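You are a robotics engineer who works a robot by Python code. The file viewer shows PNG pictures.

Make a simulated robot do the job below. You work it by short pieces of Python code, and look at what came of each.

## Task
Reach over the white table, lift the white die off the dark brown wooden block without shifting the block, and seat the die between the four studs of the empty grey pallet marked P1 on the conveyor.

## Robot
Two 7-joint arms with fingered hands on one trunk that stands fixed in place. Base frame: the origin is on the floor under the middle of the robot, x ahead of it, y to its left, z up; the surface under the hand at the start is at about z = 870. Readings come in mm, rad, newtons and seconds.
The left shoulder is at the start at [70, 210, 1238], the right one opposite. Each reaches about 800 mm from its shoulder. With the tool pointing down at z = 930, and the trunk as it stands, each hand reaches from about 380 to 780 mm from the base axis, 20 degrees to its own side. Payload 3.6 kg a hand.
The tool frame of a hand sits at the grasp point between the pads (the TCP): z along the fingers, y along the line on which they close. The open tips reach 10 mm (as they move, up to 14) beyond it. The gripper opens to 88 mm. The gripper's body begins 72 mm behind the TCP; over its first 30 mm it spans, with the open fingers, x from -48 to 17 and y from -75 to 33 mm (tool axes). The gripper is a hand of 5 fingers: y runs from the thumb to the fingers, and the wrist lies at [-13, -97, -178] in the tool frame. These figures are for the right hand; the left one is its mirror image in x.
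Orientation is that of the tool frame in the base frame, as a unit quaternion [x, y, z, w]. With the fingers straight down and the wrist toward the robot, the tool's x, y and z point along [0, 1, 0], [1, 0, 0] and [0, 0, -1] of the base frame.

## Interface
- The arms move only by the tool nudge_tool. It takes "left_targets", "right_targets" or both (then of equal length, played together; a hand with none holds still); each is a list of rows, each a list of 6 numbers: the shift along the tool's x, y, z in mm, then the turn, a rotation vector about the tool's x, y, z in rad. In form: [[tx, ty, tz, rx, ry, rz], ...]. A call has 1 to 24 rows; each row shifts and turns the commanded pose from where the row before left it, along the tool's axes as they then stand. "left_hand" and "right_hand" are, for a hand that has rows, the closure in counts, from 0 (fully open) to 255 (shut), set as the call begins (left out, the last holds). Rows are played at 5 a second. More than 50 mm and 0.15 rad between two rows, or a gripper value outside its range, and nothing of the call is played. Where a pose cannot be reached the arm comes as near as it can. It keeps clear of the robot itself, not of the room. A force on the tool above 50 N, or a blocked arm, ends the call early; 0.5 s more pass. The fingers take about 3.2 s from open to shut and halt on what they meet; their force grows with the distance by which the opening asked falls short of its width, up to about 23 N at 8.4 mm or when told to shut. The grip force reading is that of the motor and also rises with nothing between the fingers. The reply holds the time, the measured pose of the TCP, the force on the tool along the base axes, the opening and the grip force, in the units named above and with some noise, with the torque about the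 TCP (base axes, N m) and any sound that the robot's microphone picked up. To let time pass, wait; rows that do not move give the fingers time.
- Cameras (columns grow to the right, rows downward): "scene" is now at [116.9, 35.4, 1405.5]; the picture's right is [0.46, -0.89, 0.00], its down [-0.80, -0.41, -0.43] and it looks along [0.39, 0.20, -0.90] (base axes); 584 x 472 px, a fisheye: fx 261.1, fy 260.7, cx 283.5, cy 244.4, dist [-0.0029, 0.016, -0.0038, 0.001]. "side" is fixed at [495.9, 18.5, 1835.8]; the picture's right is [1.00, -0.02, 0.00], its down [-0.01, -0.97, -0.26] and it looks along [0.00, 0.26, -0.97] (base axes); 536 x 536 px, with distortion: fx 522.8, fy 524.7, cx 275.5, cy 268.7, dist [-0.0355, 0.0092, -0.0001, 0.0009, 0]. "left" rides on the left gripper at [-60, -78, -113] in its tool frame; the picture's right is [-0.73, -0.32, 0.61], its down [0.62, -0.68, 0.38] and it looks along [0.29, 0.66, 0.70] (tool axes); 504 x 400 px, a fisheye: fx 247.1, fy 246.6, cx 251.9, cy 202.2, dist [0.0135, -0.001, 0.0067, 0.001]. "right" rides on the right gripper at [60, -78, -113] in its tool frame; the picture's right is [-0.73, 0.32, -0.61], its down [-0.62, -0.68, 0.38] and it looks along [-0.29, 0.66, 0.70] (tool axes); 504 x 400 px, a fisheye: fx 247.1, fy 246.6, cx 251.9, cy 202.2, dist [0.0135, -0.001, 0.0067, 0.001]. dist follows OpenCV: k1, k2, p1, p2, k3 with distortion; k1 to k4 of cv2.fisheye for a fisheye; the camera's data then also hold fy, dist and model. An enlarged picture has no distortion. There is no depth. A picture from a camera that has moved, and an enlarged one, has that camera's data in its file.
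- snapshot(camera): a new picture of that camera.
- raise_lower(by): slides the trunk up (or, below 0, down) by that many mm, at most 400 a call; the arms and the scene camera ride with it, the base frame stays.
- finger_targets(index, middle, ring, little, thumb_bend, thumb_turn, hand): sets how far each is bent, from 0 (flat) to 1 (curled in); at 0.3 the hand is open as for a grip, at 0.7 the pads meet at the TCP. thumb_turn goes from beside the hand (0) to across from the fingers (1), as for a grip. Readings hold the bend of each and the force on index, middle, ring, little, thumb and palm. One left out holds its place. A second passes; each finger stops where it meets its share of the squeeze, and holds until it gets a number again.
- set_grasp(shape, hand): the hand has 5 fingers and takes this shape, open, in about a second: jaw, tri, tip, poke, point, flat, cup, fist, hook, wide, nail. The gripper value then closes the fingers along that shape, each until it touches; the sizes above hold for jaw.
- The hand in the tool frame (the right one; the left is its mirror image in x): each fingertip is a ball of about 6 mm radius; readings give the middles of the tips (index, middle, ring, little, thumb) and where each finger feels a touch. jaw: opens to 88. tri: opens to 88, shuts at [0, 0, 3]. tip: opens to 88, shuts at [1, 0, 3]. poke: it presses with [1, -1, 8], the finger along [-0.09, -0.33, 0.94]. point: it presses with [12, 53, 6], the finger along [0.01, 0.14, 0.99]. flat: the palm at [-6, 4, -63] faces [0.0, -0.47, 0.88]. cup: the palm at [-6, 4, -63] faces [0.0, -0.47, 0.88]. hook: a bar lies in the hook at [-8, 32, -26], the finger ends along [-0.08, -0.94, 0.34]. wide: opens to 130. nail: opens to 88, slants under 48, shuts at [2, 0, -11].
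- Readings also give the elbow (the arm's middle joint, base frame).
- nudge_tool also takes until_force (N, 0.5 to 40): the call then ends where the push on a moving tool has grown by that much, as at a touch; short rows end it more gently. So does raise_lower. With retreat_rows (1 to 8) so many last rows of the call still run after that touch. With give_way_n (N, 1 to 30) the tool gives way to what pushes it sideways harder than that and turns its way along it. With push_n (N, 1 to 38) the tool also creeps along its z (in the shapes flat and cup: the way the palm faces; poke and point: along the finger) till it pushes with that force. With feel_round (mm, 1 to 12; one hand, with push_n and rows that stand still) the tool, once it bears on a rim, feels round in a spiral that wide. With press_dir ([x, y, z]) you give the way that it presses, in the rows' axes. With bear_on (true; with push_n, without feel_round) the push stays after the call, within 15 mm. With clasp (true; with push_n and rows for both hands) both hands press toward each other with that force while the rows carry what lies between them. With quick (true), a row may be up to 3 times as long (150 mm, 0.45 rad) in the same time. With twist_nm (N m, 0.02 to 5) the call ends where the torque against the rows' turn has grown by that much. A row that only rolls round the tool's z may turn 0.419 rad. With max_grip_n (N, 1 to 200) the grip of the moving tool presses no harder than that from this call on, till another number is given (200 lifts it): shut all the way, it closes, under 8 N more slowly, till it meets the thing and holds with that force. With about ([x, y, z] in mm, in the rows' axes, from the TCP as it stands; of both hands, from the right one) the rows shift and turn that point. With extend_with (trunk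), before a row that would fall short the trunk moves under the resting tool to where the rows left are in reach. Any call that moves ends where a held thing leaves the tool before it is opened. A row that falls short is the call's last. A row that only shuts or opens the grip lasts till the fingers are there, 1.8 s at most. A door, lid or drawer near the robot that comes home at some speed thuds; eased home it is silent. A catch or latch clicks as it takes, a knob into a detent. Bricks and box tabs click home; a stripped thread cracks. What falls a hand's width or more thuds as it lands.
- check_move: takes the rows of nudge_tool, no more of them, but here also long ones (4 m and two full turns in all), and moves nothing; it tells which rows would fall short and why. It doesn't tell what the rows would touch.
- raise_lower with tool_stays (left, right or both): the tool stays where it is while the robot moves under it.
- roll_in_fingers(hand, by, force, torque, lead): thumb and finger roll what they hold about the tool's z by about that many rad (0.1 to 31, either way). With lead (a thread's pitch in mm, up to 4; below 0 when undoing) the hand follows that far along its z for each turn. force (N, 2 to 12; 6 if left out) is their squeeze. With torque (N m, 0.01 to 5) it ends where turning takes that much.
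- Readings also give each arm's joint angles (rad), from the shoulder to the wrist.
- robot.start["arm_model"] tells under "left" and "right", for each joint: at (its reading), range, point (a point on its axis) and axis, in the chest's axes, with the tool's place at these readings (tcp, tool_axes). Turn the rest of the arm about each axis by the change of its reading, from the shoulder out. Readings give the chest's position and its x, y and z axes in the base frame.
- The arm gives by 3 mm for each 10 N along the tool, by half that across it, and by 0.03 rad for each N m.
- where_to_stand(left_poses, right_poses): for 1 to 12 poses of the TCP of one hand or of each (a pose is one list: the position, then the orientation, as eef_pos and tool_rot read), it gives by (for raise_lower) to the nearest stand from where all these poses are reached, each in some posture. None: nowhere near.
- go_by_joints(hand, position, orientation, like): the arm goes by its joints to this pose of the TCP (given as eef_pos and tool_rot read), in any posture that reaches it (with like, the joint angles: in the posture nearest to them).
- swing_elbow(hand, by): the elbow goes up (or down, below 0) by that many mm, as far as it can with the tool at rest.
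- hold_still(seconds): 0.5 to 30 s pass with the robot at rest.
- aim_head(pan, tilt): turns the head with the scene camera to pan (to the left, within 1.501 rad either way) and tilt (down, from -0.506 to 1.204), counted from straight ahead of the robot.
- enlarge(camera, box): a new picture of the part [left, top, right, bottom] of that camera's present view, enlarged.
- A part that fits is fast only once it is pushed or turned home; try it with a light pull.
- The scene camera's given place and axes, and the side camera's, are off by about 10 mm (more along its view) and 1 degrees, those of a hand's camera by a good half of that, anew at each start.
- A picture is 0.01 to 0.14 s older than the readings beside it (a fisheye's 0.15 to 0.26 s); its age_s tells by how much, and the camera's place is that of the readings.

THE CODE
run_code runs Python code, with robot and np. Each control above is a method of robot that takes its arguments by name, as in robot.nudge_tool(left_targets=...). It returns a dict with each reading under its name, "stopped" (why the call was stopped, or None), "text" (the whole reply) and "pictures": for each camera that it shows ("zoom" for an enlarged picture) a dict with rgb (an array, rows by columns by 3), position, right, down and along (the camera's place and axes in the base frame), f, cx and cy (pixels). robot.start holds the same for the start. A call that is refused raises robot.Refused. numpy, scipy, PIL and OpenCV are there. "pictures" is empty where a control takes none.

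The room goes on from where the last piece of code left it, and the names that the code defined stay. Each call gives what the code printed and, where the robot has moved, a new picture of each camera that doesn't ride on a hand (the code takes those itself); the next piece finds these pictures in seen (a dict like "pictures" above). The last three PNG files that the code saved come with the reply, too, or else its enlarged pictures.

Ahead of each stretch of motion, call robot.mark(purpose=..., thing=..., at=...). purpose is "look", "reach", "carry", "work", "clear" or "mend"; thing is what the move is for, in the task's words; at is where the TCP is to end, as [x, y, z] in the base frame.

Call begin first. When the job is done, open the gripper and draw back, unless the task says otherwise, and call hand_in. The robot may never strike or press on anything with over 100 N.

Request:
begin()

```text
The code runs in /workdir/runs/start0.
time: 0.0
left_eef_pos: [384.6, 377.9, 1197.9]
left_tool_rot: [0.707, 0.707, -0.001, -0.001]
left_wrist_force: [-0.5, 0.4, 0.0]
left_torque: [0.02, 0.02, 0.01]
left_width: 87.7
left_gripper_force: 0.0
left_shape: jaw
left_bend: [0.3, 0.3, 0.3, 0.3, 0.3, 0.97]
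left_finger forces: [0.1, 0.0, 0.0, 0.0, 0.0, 0.1]
left_fingertips: [[-5.2, 48.7, 2.5], [8.4, 49.9, 2.7], [23.4, 50.3, 0.0], [36.7, 48.7, -15.8], [0.0, -49.7, 0.9]]
left_joint angles: [0.817, 1.909, -0.443, 2.246, 1.682, -1.164, 0.548]
left_elbow: [22.0, 503.0, 1319.9]
right_eef_pos: [467.3, 46.4, 1184.1]
right_tool_rot: [0.708, 0.707, -0.001, 0.001]
right_wrist_force: [0.2, 0.1, -0.9]
right_torque: [0.01, -0.01, -0.05]
right_width: 87.7
right_gripper_force: 0.1
right_shape: jaw
right_bend: [0.3, 0.3, 0.3, 0.3, 0.3, 0.97]
right_finger forces: [0.0, 0.1, 0.0, 0.1, 0.0, 0.0]
right_fingertips: [[5.1, 49.2, 2.5], [-9.1, 50.2, 2.4], [-23.3, 50.0, 0.3], [-36.2, 48.5, -16.0], [0.1, -49.9, 1.0]]
right_joint angles: [2.135, 0.243, -1.742, 1.861, -1.703, 1.41, -1.504]
right_elbow: [329.8, -254.3, 1397.5]
trunk travel left (down, up): [-774.0, 166.0]
chest position: [2.1, 3.1, 1236.8]
chest axes: [[1.0, -0.0002, -0.0019], [0.0002, 1.0, -0.0015], [0.0019, 0.0015, 1.0]]
head pan, tilt: [0.478, 1.121]
at 0 s; pictures: scene, side
```

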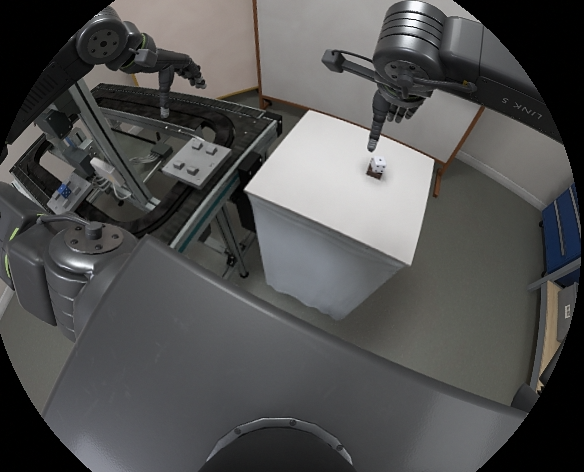

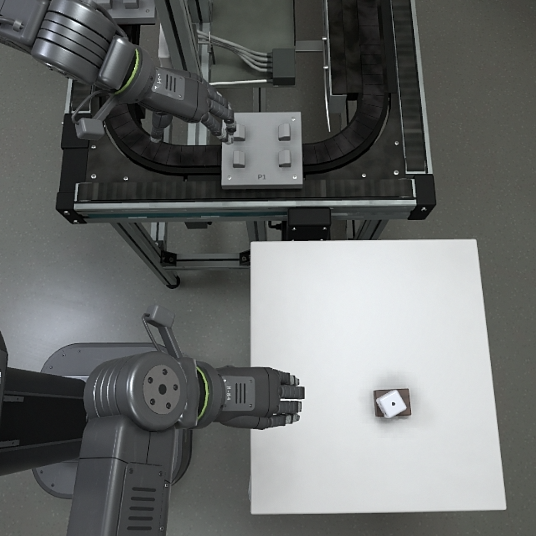

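```python
from PIL import Image
print(robot.start.keys())
for k,v in robot.start['pictures'].items():
    print(k,{a:b for a,b in v.items() if a!='rgb'})
print(robot.start['arm_model'])
Z={}
def zoom(name,cam,box):
    r=robot.enlarge(camera=cam,box=box)
    p=r['pictures']['zoom']; Z[name]=p
    print(name,p['rgb'].shape,{a:b for a,b in p.items() if a!='rgb'})
    Image.fromarray(p['rgb']).save(name+'.png')
    return p
zoom('side_die','side',[353,363,433,443])
zoom('side_pal','side',[212,100,312,200])
zoom('scene_die','scene',[346,137,406,197])
```

```text
dict_keys(['stopped', 'text', 'time', 'left_eef_pos', 'left_tool_rot', 'left_wrist_force', 'left_torque', 'left_width', 'left_gripper_force', 'left_shape', 'left_bend', 'left_finger forces', 'left_fingertips', 'left_joint angles', 'left_elbow', 'right_eef_pos', 'right_tool_rot', 'right_wrist_force', 'right_torque', 'right_width', 'right_gripper_force', 'right_shape', 'right_bend', 'right_finger forces', 'right_fingertips', 'right_joint angles', 'right_elbow', 'trunk travel left (down, up)', 'chest position', 'chest axes', 'head pan, tilt', 'pictures', 'arm_model'])
scene {'position': array([ 116.9,   35.4, 1405.5]), 'right': array([ 4.596e-01, -8.881e-01,  5.000e-04]), 'down': array([-0.8001, -0.4143, -0.4337]), 'along': array([ 0.3854,  0.199 , -0.901 ]), 'f': 261.1, 'cx': 283.5, 'cy': 244.4, 'fy': 260.7, 'dist': array([-0.0029,  0.016 , -0.0038,  0.001 ]), 'model': 'fisheye', 'age_s': 0.209}
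right {'position': array([ 389.6,  107.2, 1297.6]), 'right': array([ 0.3227, -0.7269,  0.6063]), 'down': array([-0.6827, -0.6225, -0.3828]), 'along': array([ 0.6556, -0.2904, -0.697 ]), 'f': 247.1, 'cx': 251.9, 'cy': 202.2, 'fy': 246.6, 'dist': array([ 0.0135, -0.001 ,  0.0067,  0.001 ]), 'model': 'fisheye', 'age_s': 0.212}
left {'position': array([ 308.2,  317.2, 1309.9]), 'right': array([-0.3252, -0.7257, -0.6063]), 'down': array([-0.681 ,  0.6245, -0.3824]), 'along': array([ 0.6562,  0.2886, -0.6973]), 'f': 247.1, 'cx': 251.9, 'cy': 202.2, 'fy': 246.6, 'dist': array([ 0.0135, -0.001 ,  0.0067,  0.001 ]), 'model': 'fisheye', 'age_s': 0.239}
side {'position': array([ 495.9,   18.5, 1835.8]), 'right': array([ 0.9999, -0.0151,  0.    ]), 'down': array([-0.0146, -0.9657, -0.2591]), 'along': array([ 0.0039,  0.2591, -0.9658]), 'f': 522.8, 'cx': 275.5, 'cy': 268.7, 'fy': 524.7, 'dist': array([-0.0355,  0.0092, -0.0001,  0.0009,  0.    ]), 'model': 'radial', 'age_s': 0.059}
{'left': {'at': [0.81734, 1.90887, -0.44244, 2.24624, 1.68197, -1.16466, 0.54821], 'range': [[-1.15192, 2.96706], [-0.40143, 2.56563], [-2.56563, 2.56563], [0.03491, 2.51327], [-2.86234, 2.86234], [-1.41372, 1.41372], [-3.00197, 3.00197]], 'point': [[67.6, 140.5, 0.5], [67.6, 208.4, 0.6], [45.3, 295.2, 21.6], [19.8, 501.8, 81.7], [111.4, 481.2, 108.6], [282.3, 386.2, 139.8], [315.6, 386.3, 96.0]], 'axis': [[0.0, -1.0, -0.0015], [0.6828, -0.0011, 0.7306], [0.2423, -0.9431, -0.2279], [0.3306, 0.301, -0.8945], [-0.8633, 0.4794, -0.1577], [-0.4156, -0.8527, -0.3165], [-0.604, -0.0014, 0.797]], 'slides': [False, False, False, False, False, False, False], 'tcp': [379.7, 374.0, -37.8], 'tool_axes': [[0.0003, 1.0, 0.002], [1.0, -0.0003, 0.0028], [0.0028, 0.002, -1.0]]}, 'right': {'at': [2.13471, 0.24208, -1.74254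, 1.86087, -1.70396, 1.41092, -1.50482], 'range': [[-1.15192, 2.96706], [-0.40143, 2.56563], [-2.56563, 2.56563], [0.03491, 2.51327], [-2.86234, 2.86234], [-1.41372, 1.41372], [-3.00197, 3.00197]], 'point': [[67.6, -144.2, 0.1], [67.6, -212.2, 0.0], [143.0, -234.3, 47.8], [327.5, -258.1, 159.1], [356.9, -165.0, 158.1], [365.7, 30.1, 125.6], [398.9, 30.2, 81.8]], 'axis': [[0.0, -1.0, -0.0015], [0.5362, 0.0013, -0.8441], [0.8195, -0.2406, 0.5202], [-0.4937, 0.1645, 0.8539], [0.0445, 0.9854, -0.1641], [-0.7952, -0.0645, -0.6029], [0.6041, 0.0015, -0.7969]], 'slides': [False, False, False, False, False, False, False], 'tcp': [463.1, 43.0, -51.9], 'tool_axes': [[0.0003, 1.0, 0.0021], [1.0, -0.0003, 0.0029], [0.0029, 0.0021, -1.0]]}}
side_die (536, 536, 3) {'position': array([ 495.9,   18.5, 1835.8]), 'right': array([ 0.9999, -0.0151,  0.    ]), 'down': array([-0.0146, -0.9657, -0.2591]), 'along': array([ 0.0039,  0.2591, -0.9658]), 'f': 3465.8, 'cx': -514.4, 'cy': -623.5, 'age_s': 0.059}
side_pal (536, 536, 3) {'position': array([ 495.9,   18.5, 1835.8]), 'right': array([ 0.9999, -0.0151,  0.    ]), 'down': array([-0.0146, -0.9657, -0.2591]), 'along': array([ 0.0039,  0.2591, -0.9658]), 'f': 2790.6, 'cx': 340.5, 'cy': 901.4, 'age_s': 0.059}
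scene_die (584, 584, 3) {'position': array([ 116.9,   35.4, 1405.5]), 'right': array([ 4.596e-01, -8.881e-01,  5.000e-04]), 'down': array([-0.8001, -0.4143, -0.4337]), 'along': array([ 0.3854,  0.199 , -0.901 ]), 'f': 1988.8, 'cx': -491.2, 'cy': 950.2, 'age_s': 0.209}
at 0 s; pictures: side_die.png, side_pal.png, scene_die.png
```

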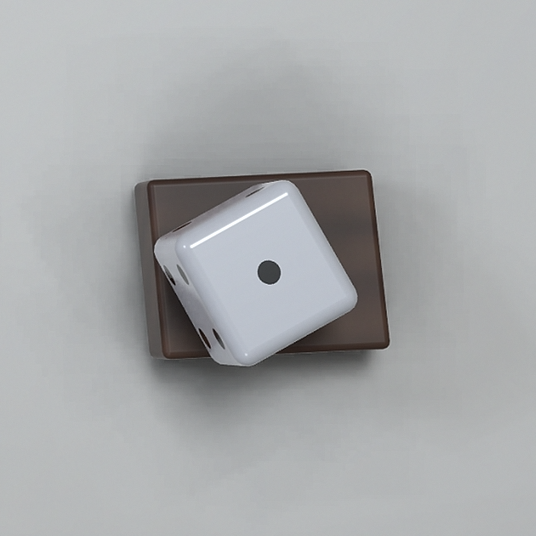

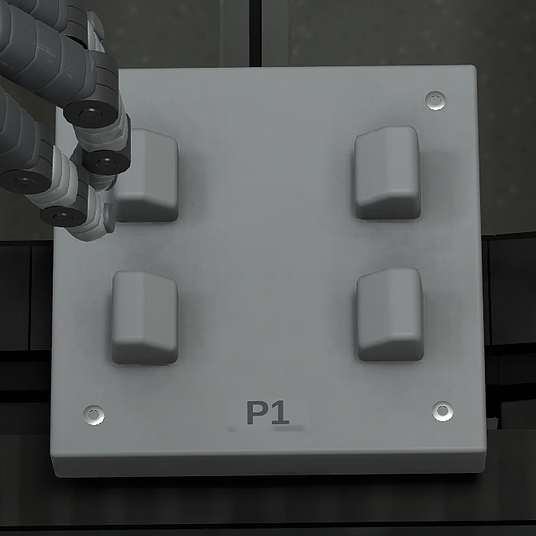

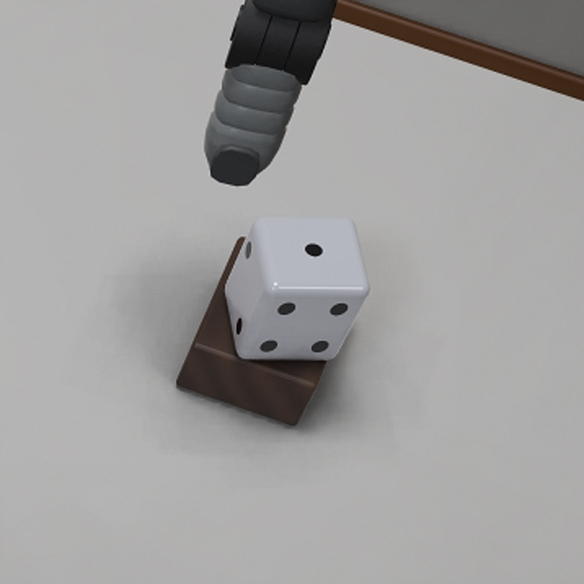

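```python
zoom('scene_pal','scene',[155,122,240,207])
for c in ['left','right']:
    p=robot.snapshot(camera=c)['pictures'][c]; Z[c+'0']=p
    Image.fromarray(p['rgb']).resize((1008,800),Image.LANCZOS).save(c+'0.png')
```

```text
scene_pal (584, 584, 3) {'position': array([ 116.9,   35.4, 1405.5]), 'right': array([ 4.596e-01, -8.881e-01,  5.000e-04]), 'down': array([-0.8001, -0.4143, -0.4337]), 'along': array([ 0.3854,  0.199 , -0.901 ]), 'f': 1408.4, 'cx': 822.1, 'cy': 786.5, 'age_s': 0.209}
at 0 s; pictures: scene_pal.png, left0.png, right0.png
```

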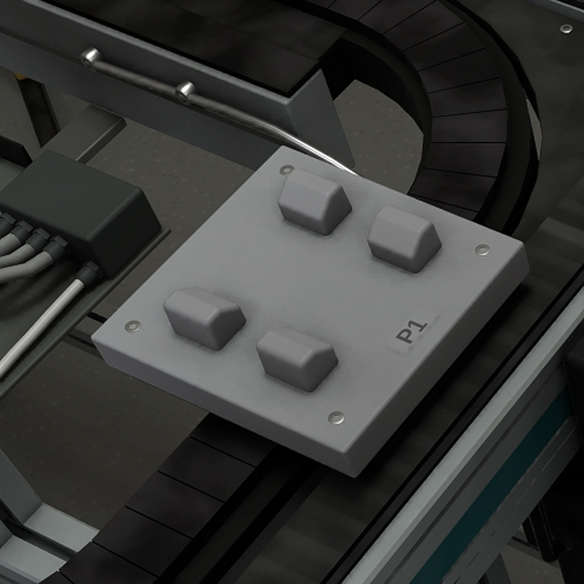

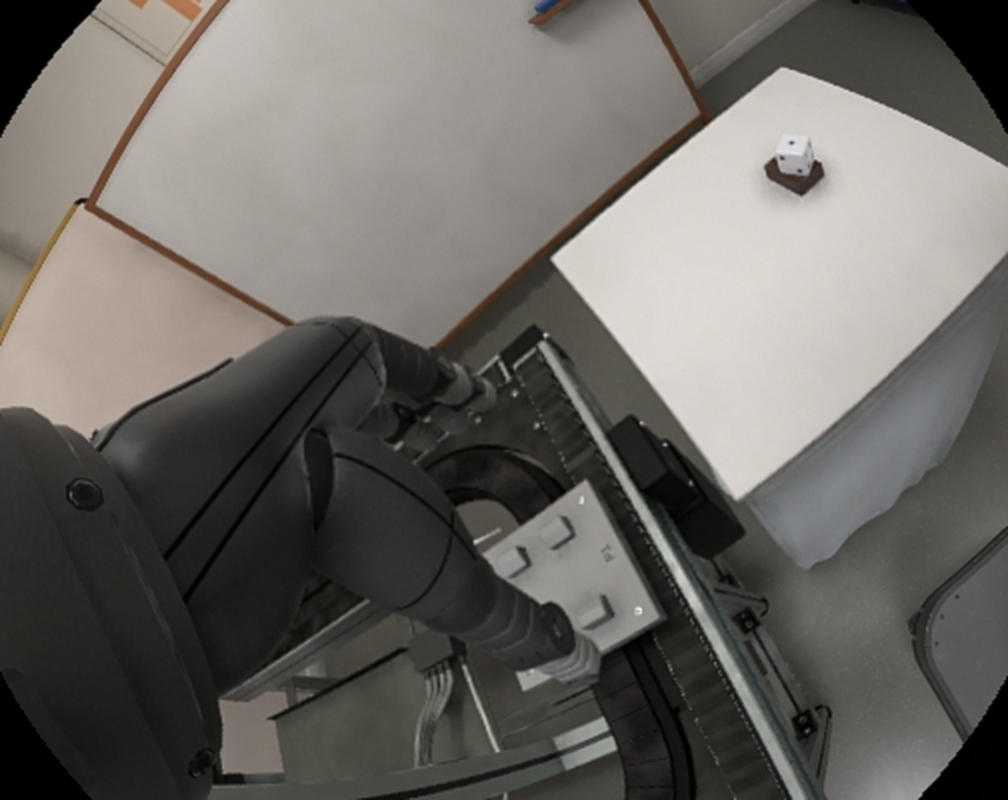

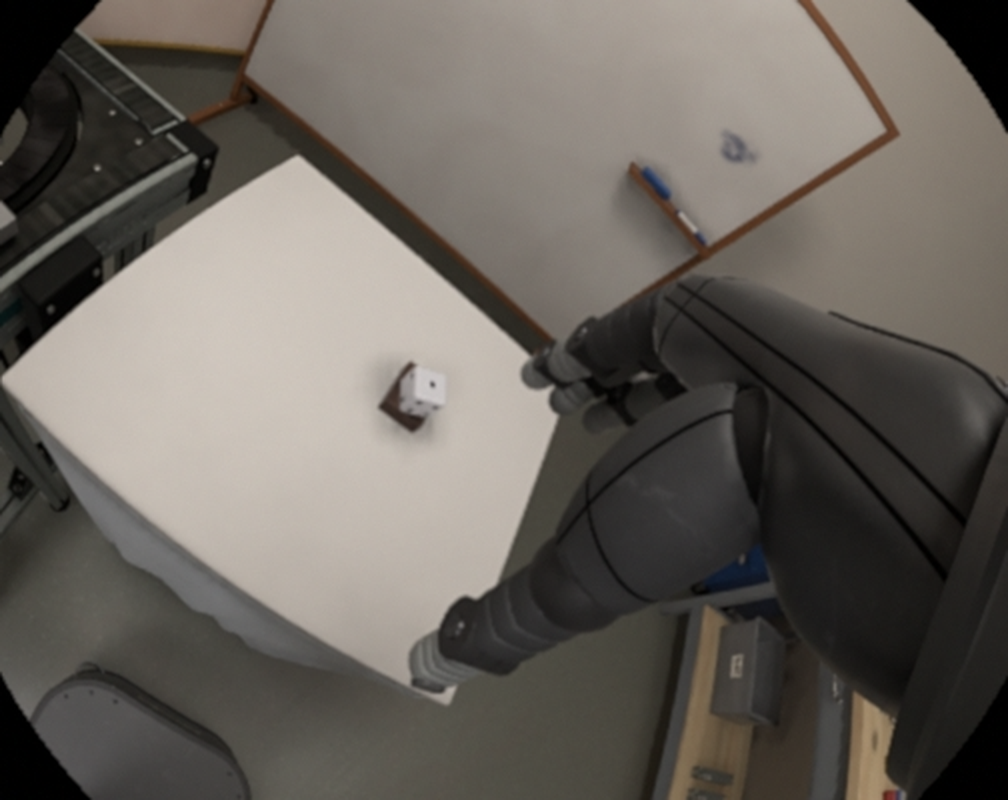

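```python
zoom('left_die','left',[367,50,427,110])
zoom('right_die','right',[178,168,238,228])
zoom('left_pal','left',[230,235,345,350])
```

```text
left_die (504, 504, 3) {'position': array([ 308.2,  317.2, 1309.9]), 'right': array([-0.3252, -0.7257, -0.6063]), 'down': array([-0.681 ,  0.6245, -0.3824]), 'along': array([ 0.6562,  0.2886, -0.6973]), 'f': 1062.7, 'cx': -560.6, 'cy': 940.1, 'age_s': 0.239}
right_die (504, 504, 3) {'position': array([ 389.6,  107.2, 1297.6]), 'right': array([ 0.3227, -0.7269,  0.6063]), 'down': array([-0.6827, -0.6225, -0.3828]), 'along': array([ 0.6556, -0.2904, -0.697 ]), 'f': 1880.1, 'cx': 595.9, 'cy': 285.2, 'age_s': 0.212}
left_pal (504, 504, 3) {'position': array([ 308.2,  317.2, 1309.9]), 'right': array([-0.3252, -0.7257, -0.6063]), 'down': array([-0.681 ,  0.6245, -0.3824]), 'along': array([ 0.6562,  0.2886, -0.6973]), 'f': 864.4, 'cx': 100.3, 'cy': -116.1, 'age_s': 0.239}
at 0 s; pictures: left_die.png, right_die.png, left_pal.png
```

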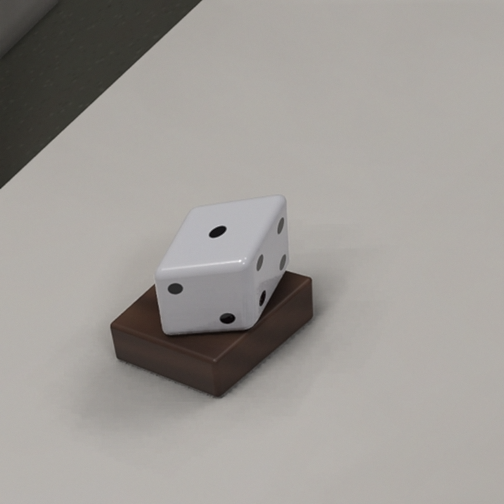

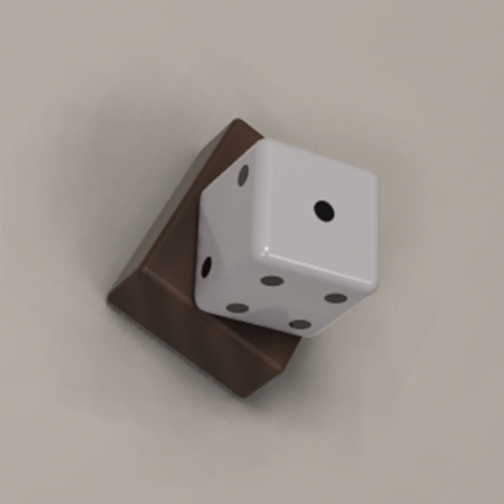

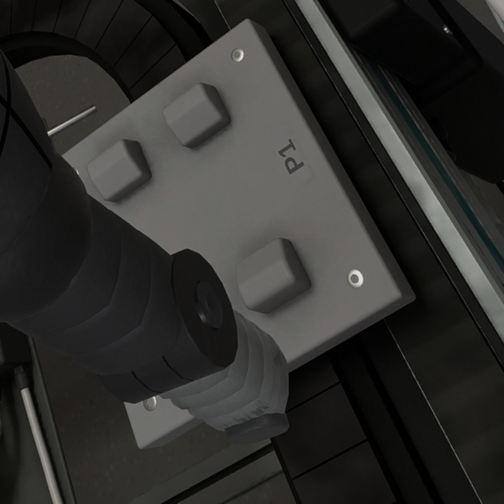

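```python
import cv2
from scipy.spatial.transform import Rotation as Rot
from scipy.optimize import least_squares
def camR(p): 
    R=np.array([p['right'],p['down'],p['along']]).T
    u,s,vt=np.linalg.svd(R); return u@vt
def raycam(p,uv):
    m=p.get('model')
    K=np.array([[p['f'],0,p['cx']],[0,p.get('fy',p['f']),p['cy']],[0,0,1.]])
    pt=np.array([[uv]],float)
    if m=='fisheye': n=cv2.fisheye.undistortPoints(pt,K,np.array(p['dist'],float))[0,0]
    elif m=='radial': n=cv2.undistortPoints(pt,K,np.array(p['dist'],float))[0,0]
    else: n=np.array([(uv[0]-p['cx'])/p['f'],(uv[1]-p['cy'])/p['f']])
    d=np.array([n[0],n[1],1.]); return d/np.linalg.norm(d)
def ray(p,uv): return np.array(p['position'],float),camR(p)@raycam(p,uv)
def tri(obs):
    A=np.zeros((3,3));b=np.zeros(3);rs=[ray(Z[n],uv) for n,uv in obs]
    for o,d in rs:
        M=np.eye(3)-np.outer(d,d);A+=M;b+=M@o
    X=np.linalg.solve(A,b)
    return X,[round(float(np.linalg.norm(np.cross(X-o,d))),1) for o,d in rs]
def atz(n,uv,z):
    o,d=ray(Z[n],uv); return o+d*(z-o[2])/d[2]
def blob(n,uv,r=14,dark=True):
    g=Z[n]['rgb'].astype(float).mean(2); x,y=int(uv[0]),int(uv[1])
    s=g[y-r:y+r+1,x-r:x+r+1]
    if not dark: s=-s
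    c=s[r-1:r+2,r-1:r+2].mean(); bg=np.median(s)
    m=(s<(c+bg)/2).astype(np.uint8)
    n_,lab=cv2.connectedComponents(m); m=lab==lab[r,r]
    yy,xx=np.nonzero(m); return (round(xx.mean()+x-r,1),round(yy.mean()+y-r,1))
np.set_printoptions(precision=1,suppress=True)
Z['scene0']=robot.start['pictures']['scene'];Z['side0']=robot.start['pictures']['side']
F={}
F['pip1']=[(n,blob(n,uv,20)) for n,uv in [('side_die',(268,272)),('scene_die',(313,250)),('left_die',(217,232)),('right_die',(324,211))]]
F['p4_tl']=[('side_die',(183,274)),('scene_die',blob('scene_die',(286,309))),('left_die',(260,262)),('right_die',blob('right_die',(272,281)))]
F['p4_tr']=[('side_die',(219,338)),('scene_die',blob('scene_die',(339,309))),('left_die',(281,225)),('right_die',blob('right_die',(336,298)))]
F['p4_bl']=[('side_die',(169,276)),('scene_die',blob('scene_die',(268,346))),('left_die',(263,298)),('right_die',blob('right_die',(237,308)))]
F['p4_br']=[('side_die',(204,338)),('scene_die',blob('scene_die',(320,346))),('left_die',(283,262)),('right_die',blob('right_die',(300,324)))]
F['p2_t']=[('side_die',(255,191)),('scene_die',(248,250)),('left_die',blob('left_die',(175,288))),('right_die',blob('right_die',(243,175)))]
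F['p2_b']=[('scene_die',(239,326)),('left_die',blob('left_die',(227,318))),('right_die',(206,267))]
F['s_fr']=[('side_pal',(442.5,411)),('scene_pal',(482.5,249.5)),('left_pal',(237.5,55.5))]
F['s_nr']=[('side_pal',(93.5,415)),('scene_pal',(336.5,418)),('left_pal',(355.5,278.5))]
F['s_fl']=[('side_pal',(435.5,100.5)),('scene_pal',(286.5,170))]
F['s_nl']=[('scene_pal',(132.5,326.5)),('left_pal',(151,403))]
F['t_nl']=[('side0',(250.5,241.5)),('scene0',(244,189.5)),('left0',(369,249.5)),('right0',(1,189.5))]
F['t_fl']=[('side0',(476,239)),('scene0',(309,110)),('left0',(275.5,129)),('right0',(148.5,77.5))]
F['t_fr']=[('side0',(506,510)),('scene0',(434.5,158.5)),('left0',(391,33.5))]
F['t_nr']=[('side0',(251,514)),('scene0',(411.5,264.5)),('right0',(224.5,352))]
for k,v in F.items(): print(k,*tri(v))
```

```text
pip1 [699.2  24.6 909.2] [0.8, 10.8, 4.4, 9.1]
p4_tl [678.7  24.3 899.7] [0.6, 10.0, 4.5, 8.3]
p4_tr [686.9   8.1 900. ] [0.5, 10.3, 4.4, 8.4]
p4_bl [678.7  24.2 881.1] [0.8, 9.5, 4.4, 8.0]
p4_br [686.8   8.  881.5] [0.7, 9.8, 4.3, 8.1]
p2_t [699.3  45.2 899.7] [0.7, 10.5, 4.6, 9.2]
p2_b [684.1  36.7 880.1] [9.6, 4.9, 7.9]
s_fr [545.5 466.2 863.3] [6.1, 8.2, 4.5]
s_nr [413.6 465.6 865.5] [5.9, 8.8, 3.4]
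s_fl [545.4 595.3 861.2] [8.5, 8.5]
s_nl [424.4 612.2 842.8] [8.1, 8.1]
t_nl [449.5 335.7 859.4] [2.2, 11.0, 1.2, 11.2]
t_fl [897.7 338.5 851.3] [2.0, 18.5, 5.4, 17.0]
t_fr [ 897.6 -158.5  846.6] [3.0, 8.4, 5.8]
t_nr [ 449.3 -154.1  857.4] [3.1, 7.5, 4.7]
at 0 s; pictures: none, as the robot has not moved
```

```python
zoom('side_post','side',[60,0,300,240])
zoom('scene_post','scene',[30,40,230,240])
zoom('side_rh','side',[240,360,320,440])
```

```text
side_post (536, 536, 3) {'position': array([ 495.9,   18.5, 1835.8]), 'right': array([ 1., -0.,  0.]), 'down': array([-0. , -1. , -0.3]), 'along': array([ 0. ,  0.3, -1. ]), 'f': 1150.9, 'cx': 481.7, 'cy': 598.4, 'age_s': 0.059}
scene_post (584, 584, 3) {'position': array([ 116.9,   35.4, 1405.5]), 'right': array([ 0.5, -0.9,  0. ]), 'down': array([-0.8, -0.4, -0.4]), 'along': array([ 0.4,  0.2, -0.9]), 'f': 274.5, 'cx': 588.6, 'cy': 588.6, 'age_s': 0.209}
side_rh (536, 536, 3) {'position': array([ 495.9,   18.5, 1835.8]), 'right': array([ 1., -0.,  0.]), 'down': array([-0. , -1. , -0.3]), 'along': array([ 0. ,  0.3, -1. ]), 'f': 3491.2, 'cx': 238.1, 'cy': -608.4, 'age_s': 0.059}
at 0 s; pictures: side_post.png, scene_post.png, side_rh.png
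```

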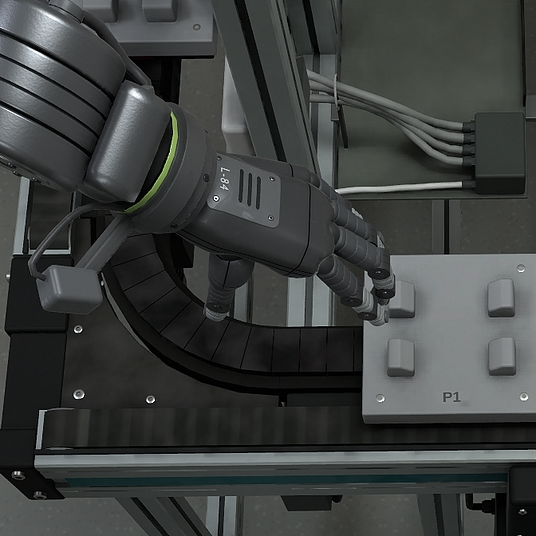

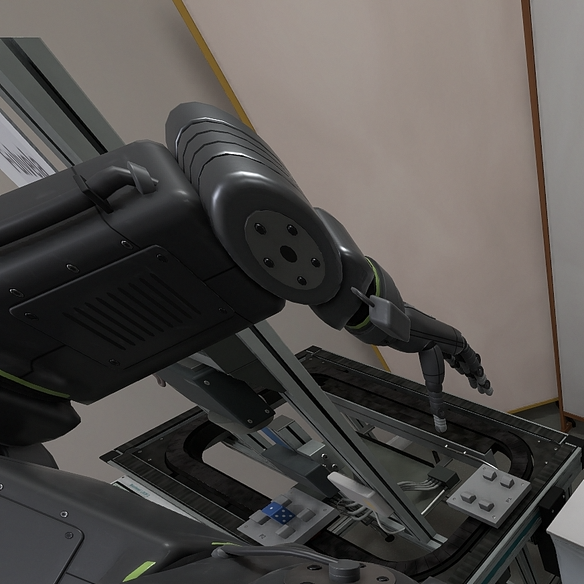

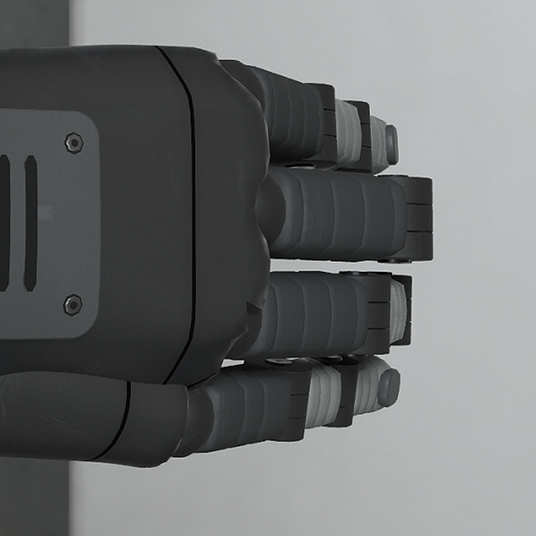

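```python
zoom('left_fing','left',[185,160,265,240])
zoom('left_th','left',[240,280,320,360])
zoom('scene_lh','scene',[140,45,220,125])
```

```text
left_fing (504, 504, 3) {'position': array([ 308.2,  317.2, 1309.9]), 'right': array([-0.3, -0.7, -0.6]), 'down': array([-0.7,  0.6, -0.4]), 'along': array([ 0.7,  0.3, -0.7]), 'f': 1504.1, 'cx': 422.0, 'cy': 265.7, 'age_s': 0.239}
left_th (504, 504, 3) {'position': array([ 308.2,  317.2, 1309.9]), 'right': array([-0.3, -0.7, -0.6]), 'down': array([-0.7,  0.6, -0.4]), 'along': array([ 0.7,  0.3, -0.7]), 'f': 1159.7, 'cx': 93.9, 'cy': -378.6, 'age_s': 0.239}
scene_lh (584, 584, 3) {'position': array([ 116.9,   35.4, 1405.5]), 'right': array([ 0.5, -0.9,  0. ]), 'down': array([-0.8, -0.4, -0.4]), 'along': array([ 0.4,  0.2, -0.9]), 'f': 980.5, 'cx': 810.3, 'cy': 1077.6, 'age_s': 0.209}
at 0 s; pictures: left_fing.png, left_th.png, scene_lh.png
```

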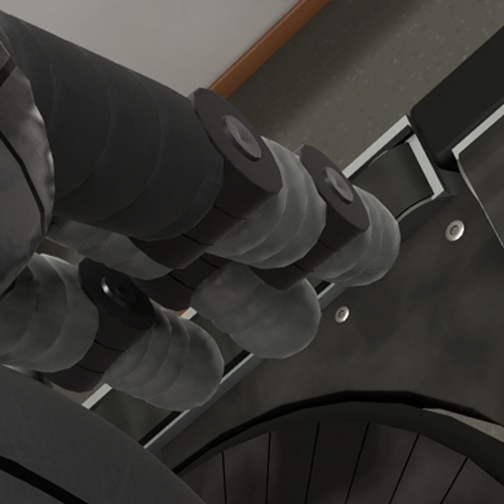

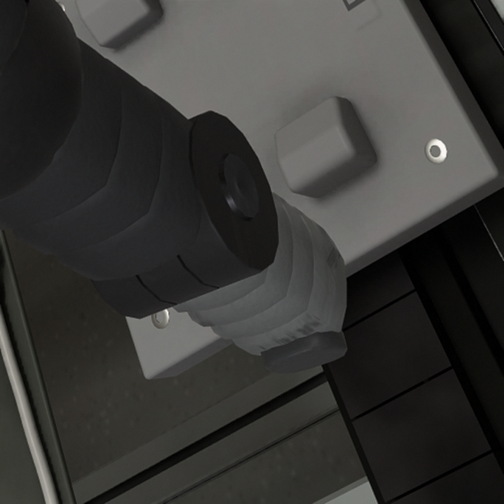

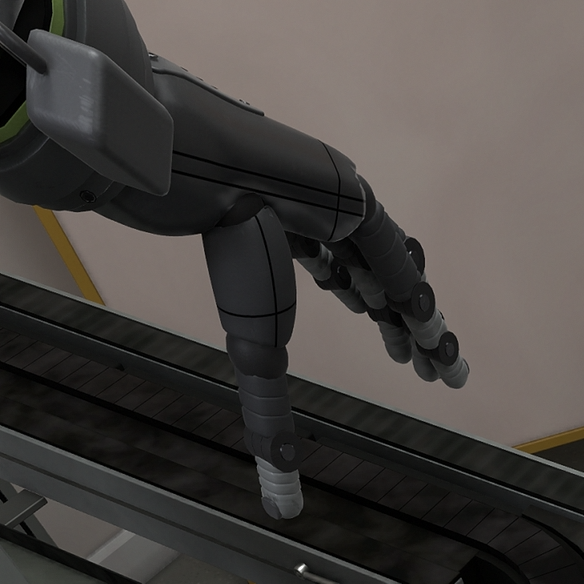

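```python
from PIL import ImageDraw
def projcam(p,Xc):
    m=p.get('model');Xc=np.atleast_2d(Xc).astype(float)
    K=np.array([[p['f'],0,p['cx']],[0,p.get('fy',p['f']),p['cy']],[0,0,1.]])
    if m=='fisheye': return cv2.fisheye.projectPoints(Xc[:,None,:],np.zeros(3),np.zeros(3),K,np.array(p['dist'],float))[0][:,0]
    if m=='radial': return cv2.projectPoints(Xc,np.zeros(3),np.zeros(3),K,np.array(p['dist'],float))[0][:,0]
    return Xc[:,:2]/Xc[:,2:]*p['f']+[p['cx'],p['cy']]
def proj0(n,X):
    p=Z[n]; return projcam(p,(np.atleast_2d(X)-p['position'])@camR(p))
S=robot.start
def tips(r,h): return np.array(r[h+'_eef_pos'])+Rot.from_quat(r[h+'_tool_rot']).apply(np.array(r[h+'_fingertips']))
TL=tips(S,'left');TR=tips(S,'right')
def zoomq(name,cam,box):
    p=robot.enlarge(camera=cam,box=box)['pictures']['zoom']; Z[name]=p; return p
zoomq('right_fing','right',[239,160,319,240]);zoomq('right_th','right',[184,280,264,360]);zoomq('side_lh','side',[145,70,245,170])
def draw(n,T):
    im=Image.fromarray(Z[n]['rgb']).copy();d=ImageDraw.Draw(im)
    g=np.clip((np.array(im)/255.)**0.6*255,0,255).astype(np.uint8); im=Image.fromarray(g); d=ImageDraw.Draw(im)
    for X,uv in zip(T,proj0(n,T)):
        o=Z[n]['position'];v=(X-o)/np.linalg.norm(X-o);a=np.cross(v,[1,0,0.]);a/=np.linalg.norm(a);b=np.cross(v,a)
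        c=proj0(n,[X+6*(np.cos(t)*a+np.sin(t)*b) for t in np.linspace(0,2*np.pi,30)])
        d.line([tuple(q) for q in c],fill=(255,0,0)); d.ellipse([uv[0]-1,uv[1]-1,uv[0]+1,uv[1]+1],fill=(255,0,0))
    print(n,proj0(n,T).tolist())
    return im
def cat(ims,name):
    W=sum(i.width for i in ims);H=max(i.height for i in ims);o=Image.new('RGB',(W,H));x=0
    for i in ims:o.paste(i,(x,0));x+=i.width
    o.save(name)
cat([draw('left_fing',TL),draw('left_th',TL),draw('scene_lh',TL)],'a.png')
cat([draw('right_fing',TR),draw('right_th',TR),draw('scene_die',TR)],'b.png')
cat([draw('side_lh',TL),draw('side_rh',TR)],'c.png')
```

```text
left_fing [[325.29789706880734, 209.17161114164557], [244.4969861105305, 274.44986418548314], [144.53668424236872, 339.6297443012159], [-27.091933024027583, 371.2189621494268], [628.8929976201241, 1097.3551223147863]]
left_th [[19.340177668170938, -422.1848497832815], [-42.959414405702944, -371.85362841838656], [-120.03139238356823, -321.5982551252443], [-252.3614950654643, -297.24215118363793], [253.4198519646685, 262.6276081034889]]
scene_lh [[410.725951095775, 295.9789290040162], [384.6332321637537, 286.1327216154689], [351.76209976700727, 267.8363291708117], [303.5210246292723, 211.73339789246234], [221.5996499117938, 425.80133089441483]]
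right_fing [[173.14714386214223, 203.04546461888614], [258.00915817117664, 270.6405509114335], [348.28506945390154, 336.1064512500121], [519.0684831976873, 362.92094473369855], [-132.97726587994984, 1079.7919147794048]]
right_th [[480.24175436269286, -426.90826719066405], [545.6725621508633, -374.79070747158477], [615.277624523429, -324.31480518938963], [746.9560534301962, -303.64013721981905], [244.2119172654891, 249.08592086275905]]
scene_die [[446.97692960092746, -319.9998924406402], [526.6503086272194, -301.05517302282396], [611.4041392318129, -289.25901466096184], [734.3423137649261, -358.8632787680474], [308.81885884849265, 22.076406428094174]]
side_lh [[432.66600694420737, 374.18496974304935], [437.91321138512484, 326.85096755983545], [439.0814150773701, 269.23121685921683], [427.7997993949159, 189.23449303508573], [47.23458188394102, 357.43417790827255]]
side_rh [[347.73370841207736, 140.70507400454642], [354.9391556967163, 220.11523157747592], [355.97188576833236, 300.4583894106255], [352.09910297942264, 375.647032296681], [-194.12559019930714, 175.815457530701]]
at 0 s; pictures: a.png, b.png, c.png
```

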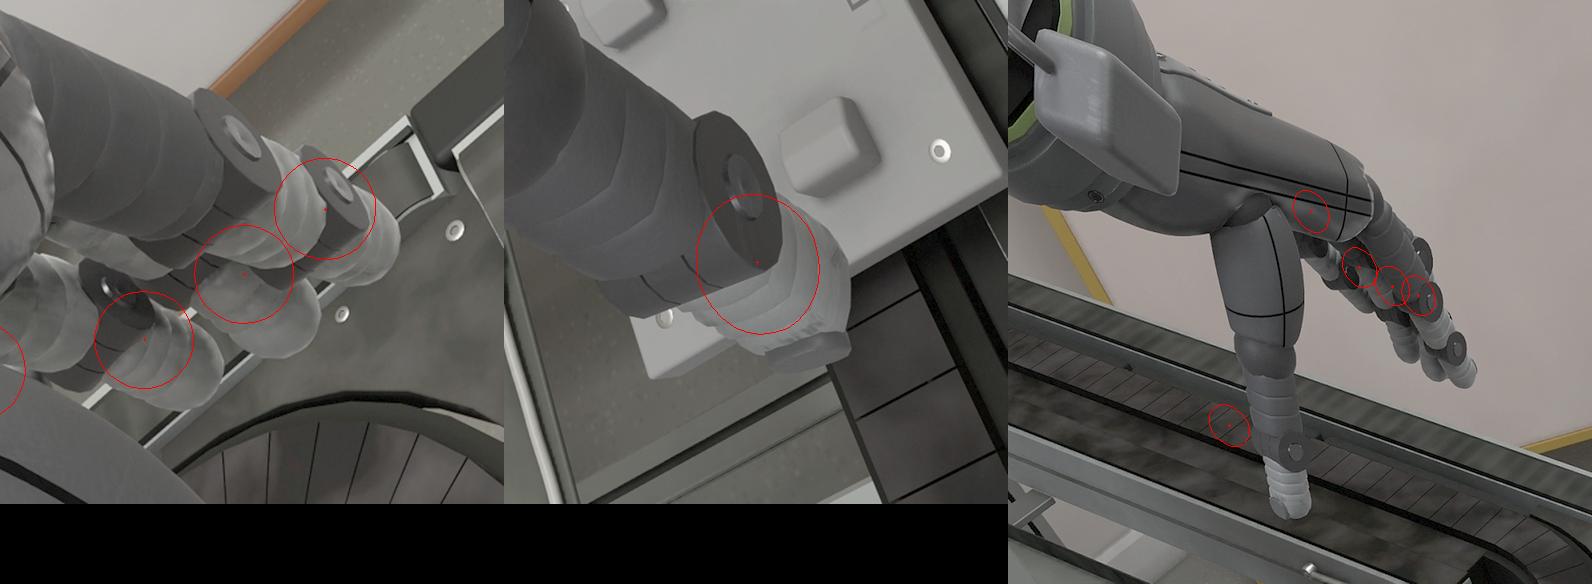

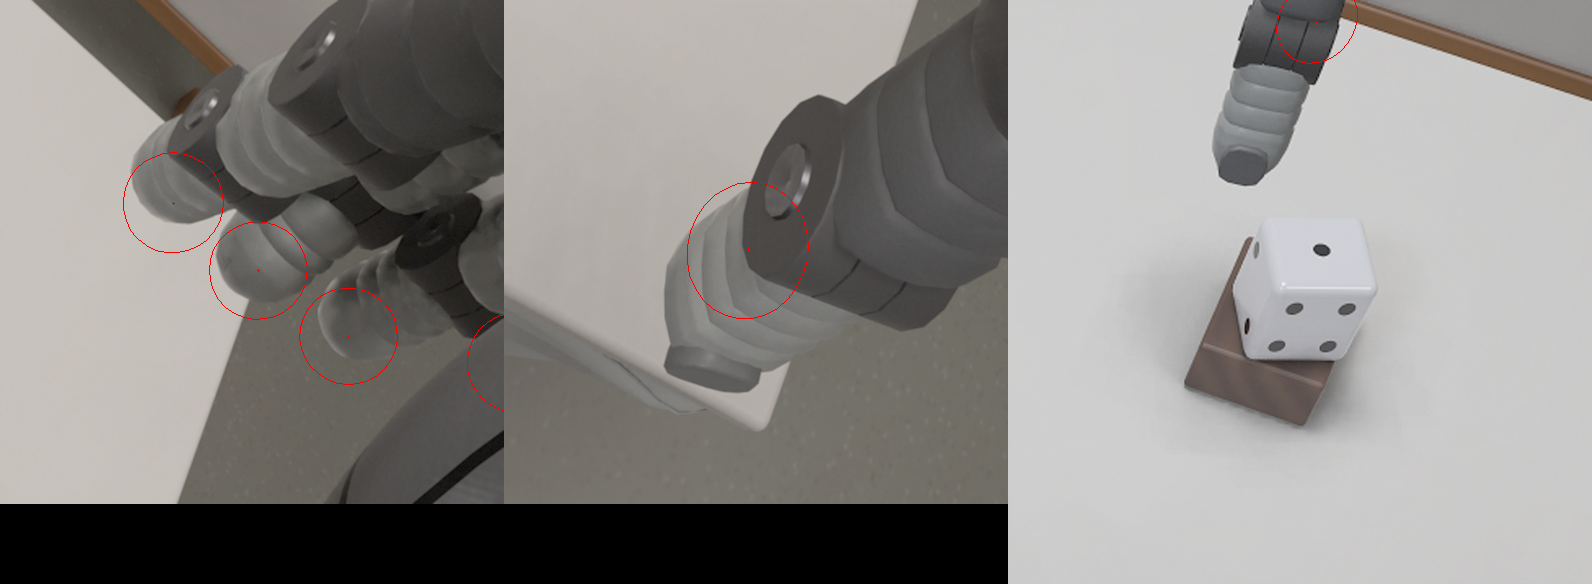

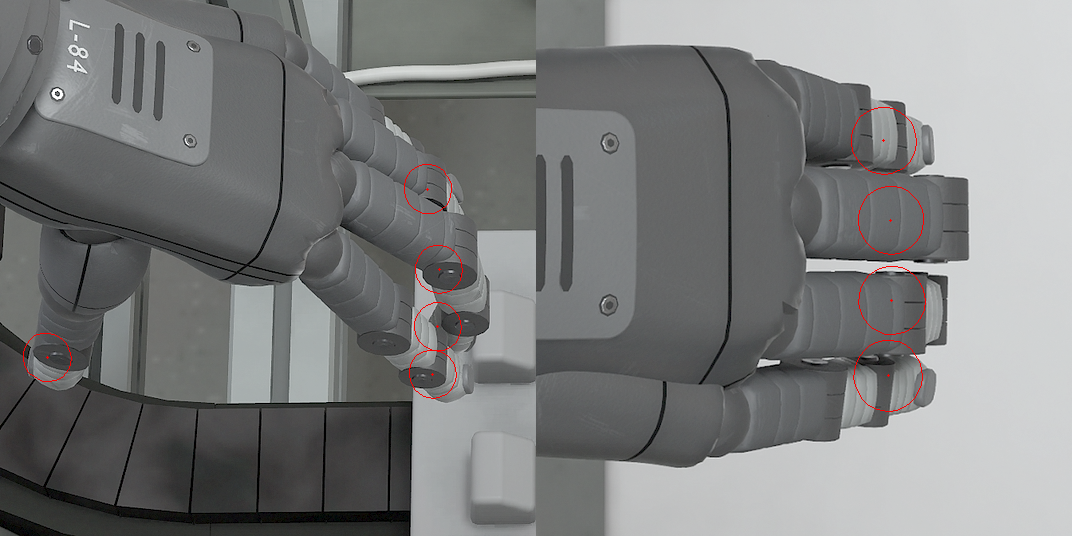

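```python
KN=[('left_fing',(353,238),TL[0]),('left_fing',(273,311),TL[1]),('left_fing',(177,365),TL[2]),('left_th',(287,292),TL[4]),
('scene_lh',(454,371),TL[0]),('scene_lh',(427,365),TL[1]),('scene_lh',(399,347),TL[2]),('scene_lh',(283,499),TL[4]),
('right_fing',(178,176),TR[0]),('right_fing',(262,256),TR[1]),('right_fing',(362,314),TR[2]),('right_th',(221,305),TR[4]),
('scene_die',(238,148),TR[4]),('side_lh',(441,380),TL[0]),('side_lh',(55,366),TL[4]),('side_rh',(366,143),TR[0]),('side_rh',(368,385),TR[3])]
CAMS=['scene','side','left','right']
def camof(n): return [c for c in CAMS if n.startswith(c)][0]
CE={c:np.zeros(6) for c in CAMS}
def pose(n,ce=None):
    ce=ce or CE;p=Z[n];R=camR(p);e=ce[camof(n)]
    return p['position']+R@e[:3],R@Rot.from_rotvec(e[3:]).as_matrix()
def cray(n,uv,ce=None):
    o,R=pose(n,ce);return o,R@raycam(Z[n],uv)
def cproj(n,X):
    o,R=pose(n);return projcam(Z[n],(np.atleast_2d(X)-o)@R)
def catz(n,uv,z):
    o,d=cray(n,uv);return o+d*(z-o[2])/d[2]
def ctri(obs):
    A=np.zeros((3,3));b=np.zeros(3);rs=[cray(n,uv) for n,uv in obs]
    for o,d in rs:
        M=np.eye(3)-np.outer(d,d);A+=M;b+=M@o
    X=np.linalg.solve(A,b)
    return X,[round(float(np.linalg.norm(np.cross(X-o,d))),1) for o,d in rs]
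def Rz(a): return Rot.from_euler('z',a).as_matrix()
def model(q):
    cx,cy,cz,a,h,s, px,py,pz,pa,sx,sy, tz=q[:13]
    M={}
    for k,v in dict(pip1=(0,0,h),p4_tl=(-h,s,s),p4_tr=(-h,-s,s),p4_bl=(-h,s,-s),p4_br=(-h,-s,-s),p2_t=(s,h,s),p2_b=(-s,h,-s)).items():
        M[k]=np.array([cx,cy,cz])+Rz(a)@v
    for k,v in dict(s_fr=(sx,-sy,0),s_nr=(-sx,-sy,0),s_fl=(sx,sy,0),s_nl=(-sx,sy,0)).items():
        M[k]=np.array([px,py,pz])+Rz(pa)@v
    for i,k in enumerate(['t_nl','t_fl','t_fr','t_nr']): M[k]=np.array([q[13+2*i],q[14+2*i],tz])
    for i,k in enumerate(FREE): M[k]=q[21+3*i:24+3*i]
    return M
FREE=[]
def BA(verbose=True):
    global CE,Q
    q0=[699,25,891,0.47,18,9,480,531,863,0,66,66,855,449,335,897,338,897,-158,449,-154]
    for k in FREE:q0+=list(tri(F[k])[0])
    x0=np.r_[np.zeros(24),q0]
    ob=[(k,n,raycam(Z[n],uv)) for k,v in F.items() for n,uv in v]; kn=[(n,raycam(Z[n],uv),X) for n,uv,X in KN]
    def res(x):
        ce={c:x[6*i:6*i+6] for i,c in enumerate(CAMS)};M=model(x[24:]);r=[]
        for c in CAMS:
            sp,sr=(np.array([7,7,11.]),0.012) if c in('scene','side') else (np.array([4,4,6.]),0.007)
            r+=list(ce[c][:3]/sp)+list(ce[c][3:]/sr)
        P={n:pose(n,ce) for n in set([o[1] for o in ob]+[o[0] for o in kn])}
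        for k,n,d in ob:
            o,R=P[n];v=R.T@(M[k]-o);v/=np.linalg.norm(v)
            sg=max(1.0/Z[n]['f'],Z[n].get('sg',0.0005))
            r+=list((v-d)/sg)
        for n,d,X in kn:
            o,R=P[n];v=R.T@(X-o);r+=list(np.cross(v,d)/1.0)
        return np.array(r)
    s=least_squares(res,x0,x_scale='jac',loss='soft_l1',f_scale=2)
    CE={c:s.x[6*i:6*i+6] for i,c in enumerate(CAMS)};Q=s.x[24:]
    sd=np.sqrt(np.diag(np.linalg.inv(s.jac.T@s.jac)))[24:]
    print('cost',s.cost)
    for c in CAMS: print(c,CE[c][:3],np.degrees(CE[c][3:]).round(2).tolist())
    print('die',Q[:3],sd[:3],'yaw',np.degrees(Q[3]),'half',Q[4],Q[5]);print('pal',Q[6:9],sd[6:9],np.degrees(Q[9]),Q[10:12]);print('table',Q[12:21])
    if verbose:
        for k,v in F.items(): print(k,*ctri(v))
BA()
```

```text
cost 15.347261264523198
scene [ -0.8  -3.2 -32.8] [0.34, -0.13, -0.25]
side [-4.8 -0.3 -0.6] [0.1, 0.21, -0.0]
left [-3.7 -3.5 -3. ] [0.11, 0.09, -0.09]
right [ 0.4  1.2 11.3] [-0.35, 0.04, 0.18]
die [693.7  25.4 908.7] [2.1 1.2 2.4] yaw 26.870471617236 half 18.113062579104902 9.012438633682624
pal [475.  524.8 891.4] [1.6 2.  2.7] -0.10636933352263009 [64.3 64.2]
table [ 869.2  451.3  334.   890.7  334.   889.9 -155.2  450.4 -153.1]
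pip1 [693.7  25.5 926.9] [0.1, 0.0, 0.1, 0.0]
p4_tl [673.5  25.3 917.7] [0.1, 0.0, 0.1, 0.0]
p4_tr [681.6   9.3 917.8] [0.1, 0.0, 0.1, 0.0]
p4_bl [673.5  25.2 899.5] [0.2, 0.1, 0.1, 0.1]
p4_br [681.5   9.2 899.7] [0.0, 0.1, 0.1, 0.0]
p2_t [693.6  45.7 917.7] [0.1, 0.1, 0.1, 0.0]
p2_b [677.8  37.4 899.4] [0.0, 0.1, 0.1]
s_fr [539.1 460.4 891.5] [0.1, 0.1, 0.1]
s_nr [410.6 460.6 891.5] [0.0, 0.2, 0.2]
s_fl [539.7 589.2 890.9] [0.1, 0.1]
s_nl [410.6 588.7 891.8] [0.1, 0.1]
t_nl [451.2 334.  869.6] [1.0, 0.5, 0.6, 1.0]
t_fl [892.  334.6 866.8] [0.9, 1.8, 2.2, 1.6]
t_fr [ 889.6 -154.1  870.6] [1.9, 2.8, 2.4]
t_nr [ 450.2 -152.6  871.2] [0.6, 1.1, 1.2]
at 0 s; pictures: none, as the robot has not moved
```

```python
print('pallet corners',[catz('side_pal',uv,891) for uv in [(52,455),(486,450),(476,66)]])
print('stud bases',[catz('side_pal',uv,891) for uv in [(112,364),(178,363),(358,361),(424,360),(178,221),(356,219),(421,218)]])
print('stud top corner',ctri([('side_pal',(419,339)),('scene_pal',(432,224))]),ctri([('side_pal',(417,269)),('scene_pal',(396,204))]))
print('post', catz('side_post',(322,160),900),catz('scene_post',(430,545),860))
Rdown=np.array([[0,1,0],[1,0,0],[0,0,-1.]]).T
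def Rtool(yaw,tilt=0): return Rz(np.radians(yaw))@Rdown@Rot.from_rotvec([np.radians(tilt),0,0]).as_matrix()
def row(p0,R0,p1,R1): return list(R0.T@(np.array(p1,float)-p0))+list(Rot.from_matrix(R0.T@R1).as_rotvec())
def rows(ps): return [[float(x) for x in row(np.array(a[0],float),a[1],b[0],b[1])] for a,b in zip(ps[:-1],ps[1:])]
pL=np.array(S['left_eef_pos']);RL=Rot.from_quat(S['left_tool_rot']).as_matrix()
pR=np.array(S['right_eef_pos']);RR=Rot.from_quat(S['right_tool_rot']).as_matrix()
for y1 in (26.9,-63.1):
  for y2 in (0,90):
    ps=[(pL,RL),([694,25,990],Rtool(y1)),([694,25,914],Rtool(y1)),([694,25,990],Rtool(y1)),([475,525,990],Rtool(y2)),([475,525,914],Rtool(y2))]
    print(y1,y2,robot.check_move(left_targets=rows(ps))['text'])
for y1,y2 in((26.9,90),):
    ps=[(pR,RR),([694,25,990],Rtool(y1)),([694,25,914],Rtool(y1)),([694,25,990],Rtool(y1)),([475,525,990],Rtool(y2)),([475,525,914],Rtool(y2))]
    print('right',y1,y2,robot.check_move(right_targets=rows(ps))['text'])
```

```text
pallet corners [array([395.4, 445.1, 891. ]), array([554.6, 444.8, 891. ]), array([555.5, 603.6, 891. ])]
stud bases [array([417.2, 481.2, 891. ]), array([441.6, 481.3, 891. ]), array([508.3, 481.1, 891. ]), array([532.7, 481.2, 891. ]), array([441.7, 539.6, 891. ]), array([508.6, 539.5, 891. ]), array([533. , 539.5, 891. ])]
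stud top corner (array([530.4, 482.1, 906.2]), [0.0, 0.0]) (array([531. , 506.6, 909.5]), [2.0, 2.0])
post [355.3 700.1 900. ] [278.4 574.5 860. ]
26.9 0 left hand would fall short: row 1, 2, 3, 4 (row 1: joint 1, 2 at its end (1 is at the shoulder); short by 182.0 mm and 0.157 rad; another posture of the arm reaches the last pose; with extend_with the robot looks for a place from which the rows are in reach)
left fingertips at the last pose, as now bent (base frame): [[523.0, 518.0, 912.0], [524.0, 532.0, 911.0], [524.0, 546.0, 914.0], [522.0, 559.0, 930.0], [424.0, 523.0, 913.0]]
26.9 90 left hand would fall short: row 1, 2, 3, 4 (row 1: joint 1, 2 at its end (1 is at the shoulder); short by 182.0 mm and 0.157 rad; another posture of the arm reaches the last pose; with extend_with the robot looks for a place from which the rows are in reach)
left fingertips at the last pose, as now bent (base frame): [[479.0, 572.0, 912.0], [465.0, 573.0, 911.0], [451.0, 573.0, 914.0], [438.0, 571.0, 930.0], [474.0, 473.0, 913.0]]
-63.1 0 left hand would fall short: row 2, 3 (row 2: the arm is stretched; short by 66.0 mm and 0.0 rad; another posture of the arm reaches the last pose; with extend_with the robot looks for a place from which the rows are in reach)
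left fingertips at the last pose, as now bent (base frame): [[523.0, 518.0, 912.0], [524.0, 532.0, 911.0], [524.0, 546.0, 914.0], [522.0, 559.0, 930.0], [424.0, 523.0, 913.0]]
-63.1 90 left hand would fall short: row 2, 3 (row 2: the arm is stretched; short by 66.0 mm and 0.0 rad; another posture of the arm reaches the last pose; with extend_with the robot looks for a place from which the rows are in reach)
left fingertips at the last pose, as now bent (base frame): [[479.0, 572.0, 912.0], [465.0, 573.0, 911.0], [451.0, 573.0, 914.0], [438.0, 571.0, 930.0], [474.0, 473.0, 913.0]]
right 26.9 90 right hand would fall short: row 4, 5 (row 4: joint 7 at its end (1 is at the shoulder); short by 394.0 mm and 0.803 rad; no clear posture reaches the last pose from here; with extend_with the robot looks for a place from which the rows are in reach)
right fingertips at the last pose, as now bent (base frame): [[468.0, 574.0, 914.0], [482.0, 575.0, 913.0], [496.0, 575.0, 916.0], [509.0, 573.0, 932.0], [474.0, 475.0, 914.0]]
at 0 s; pictures: scene, side
```

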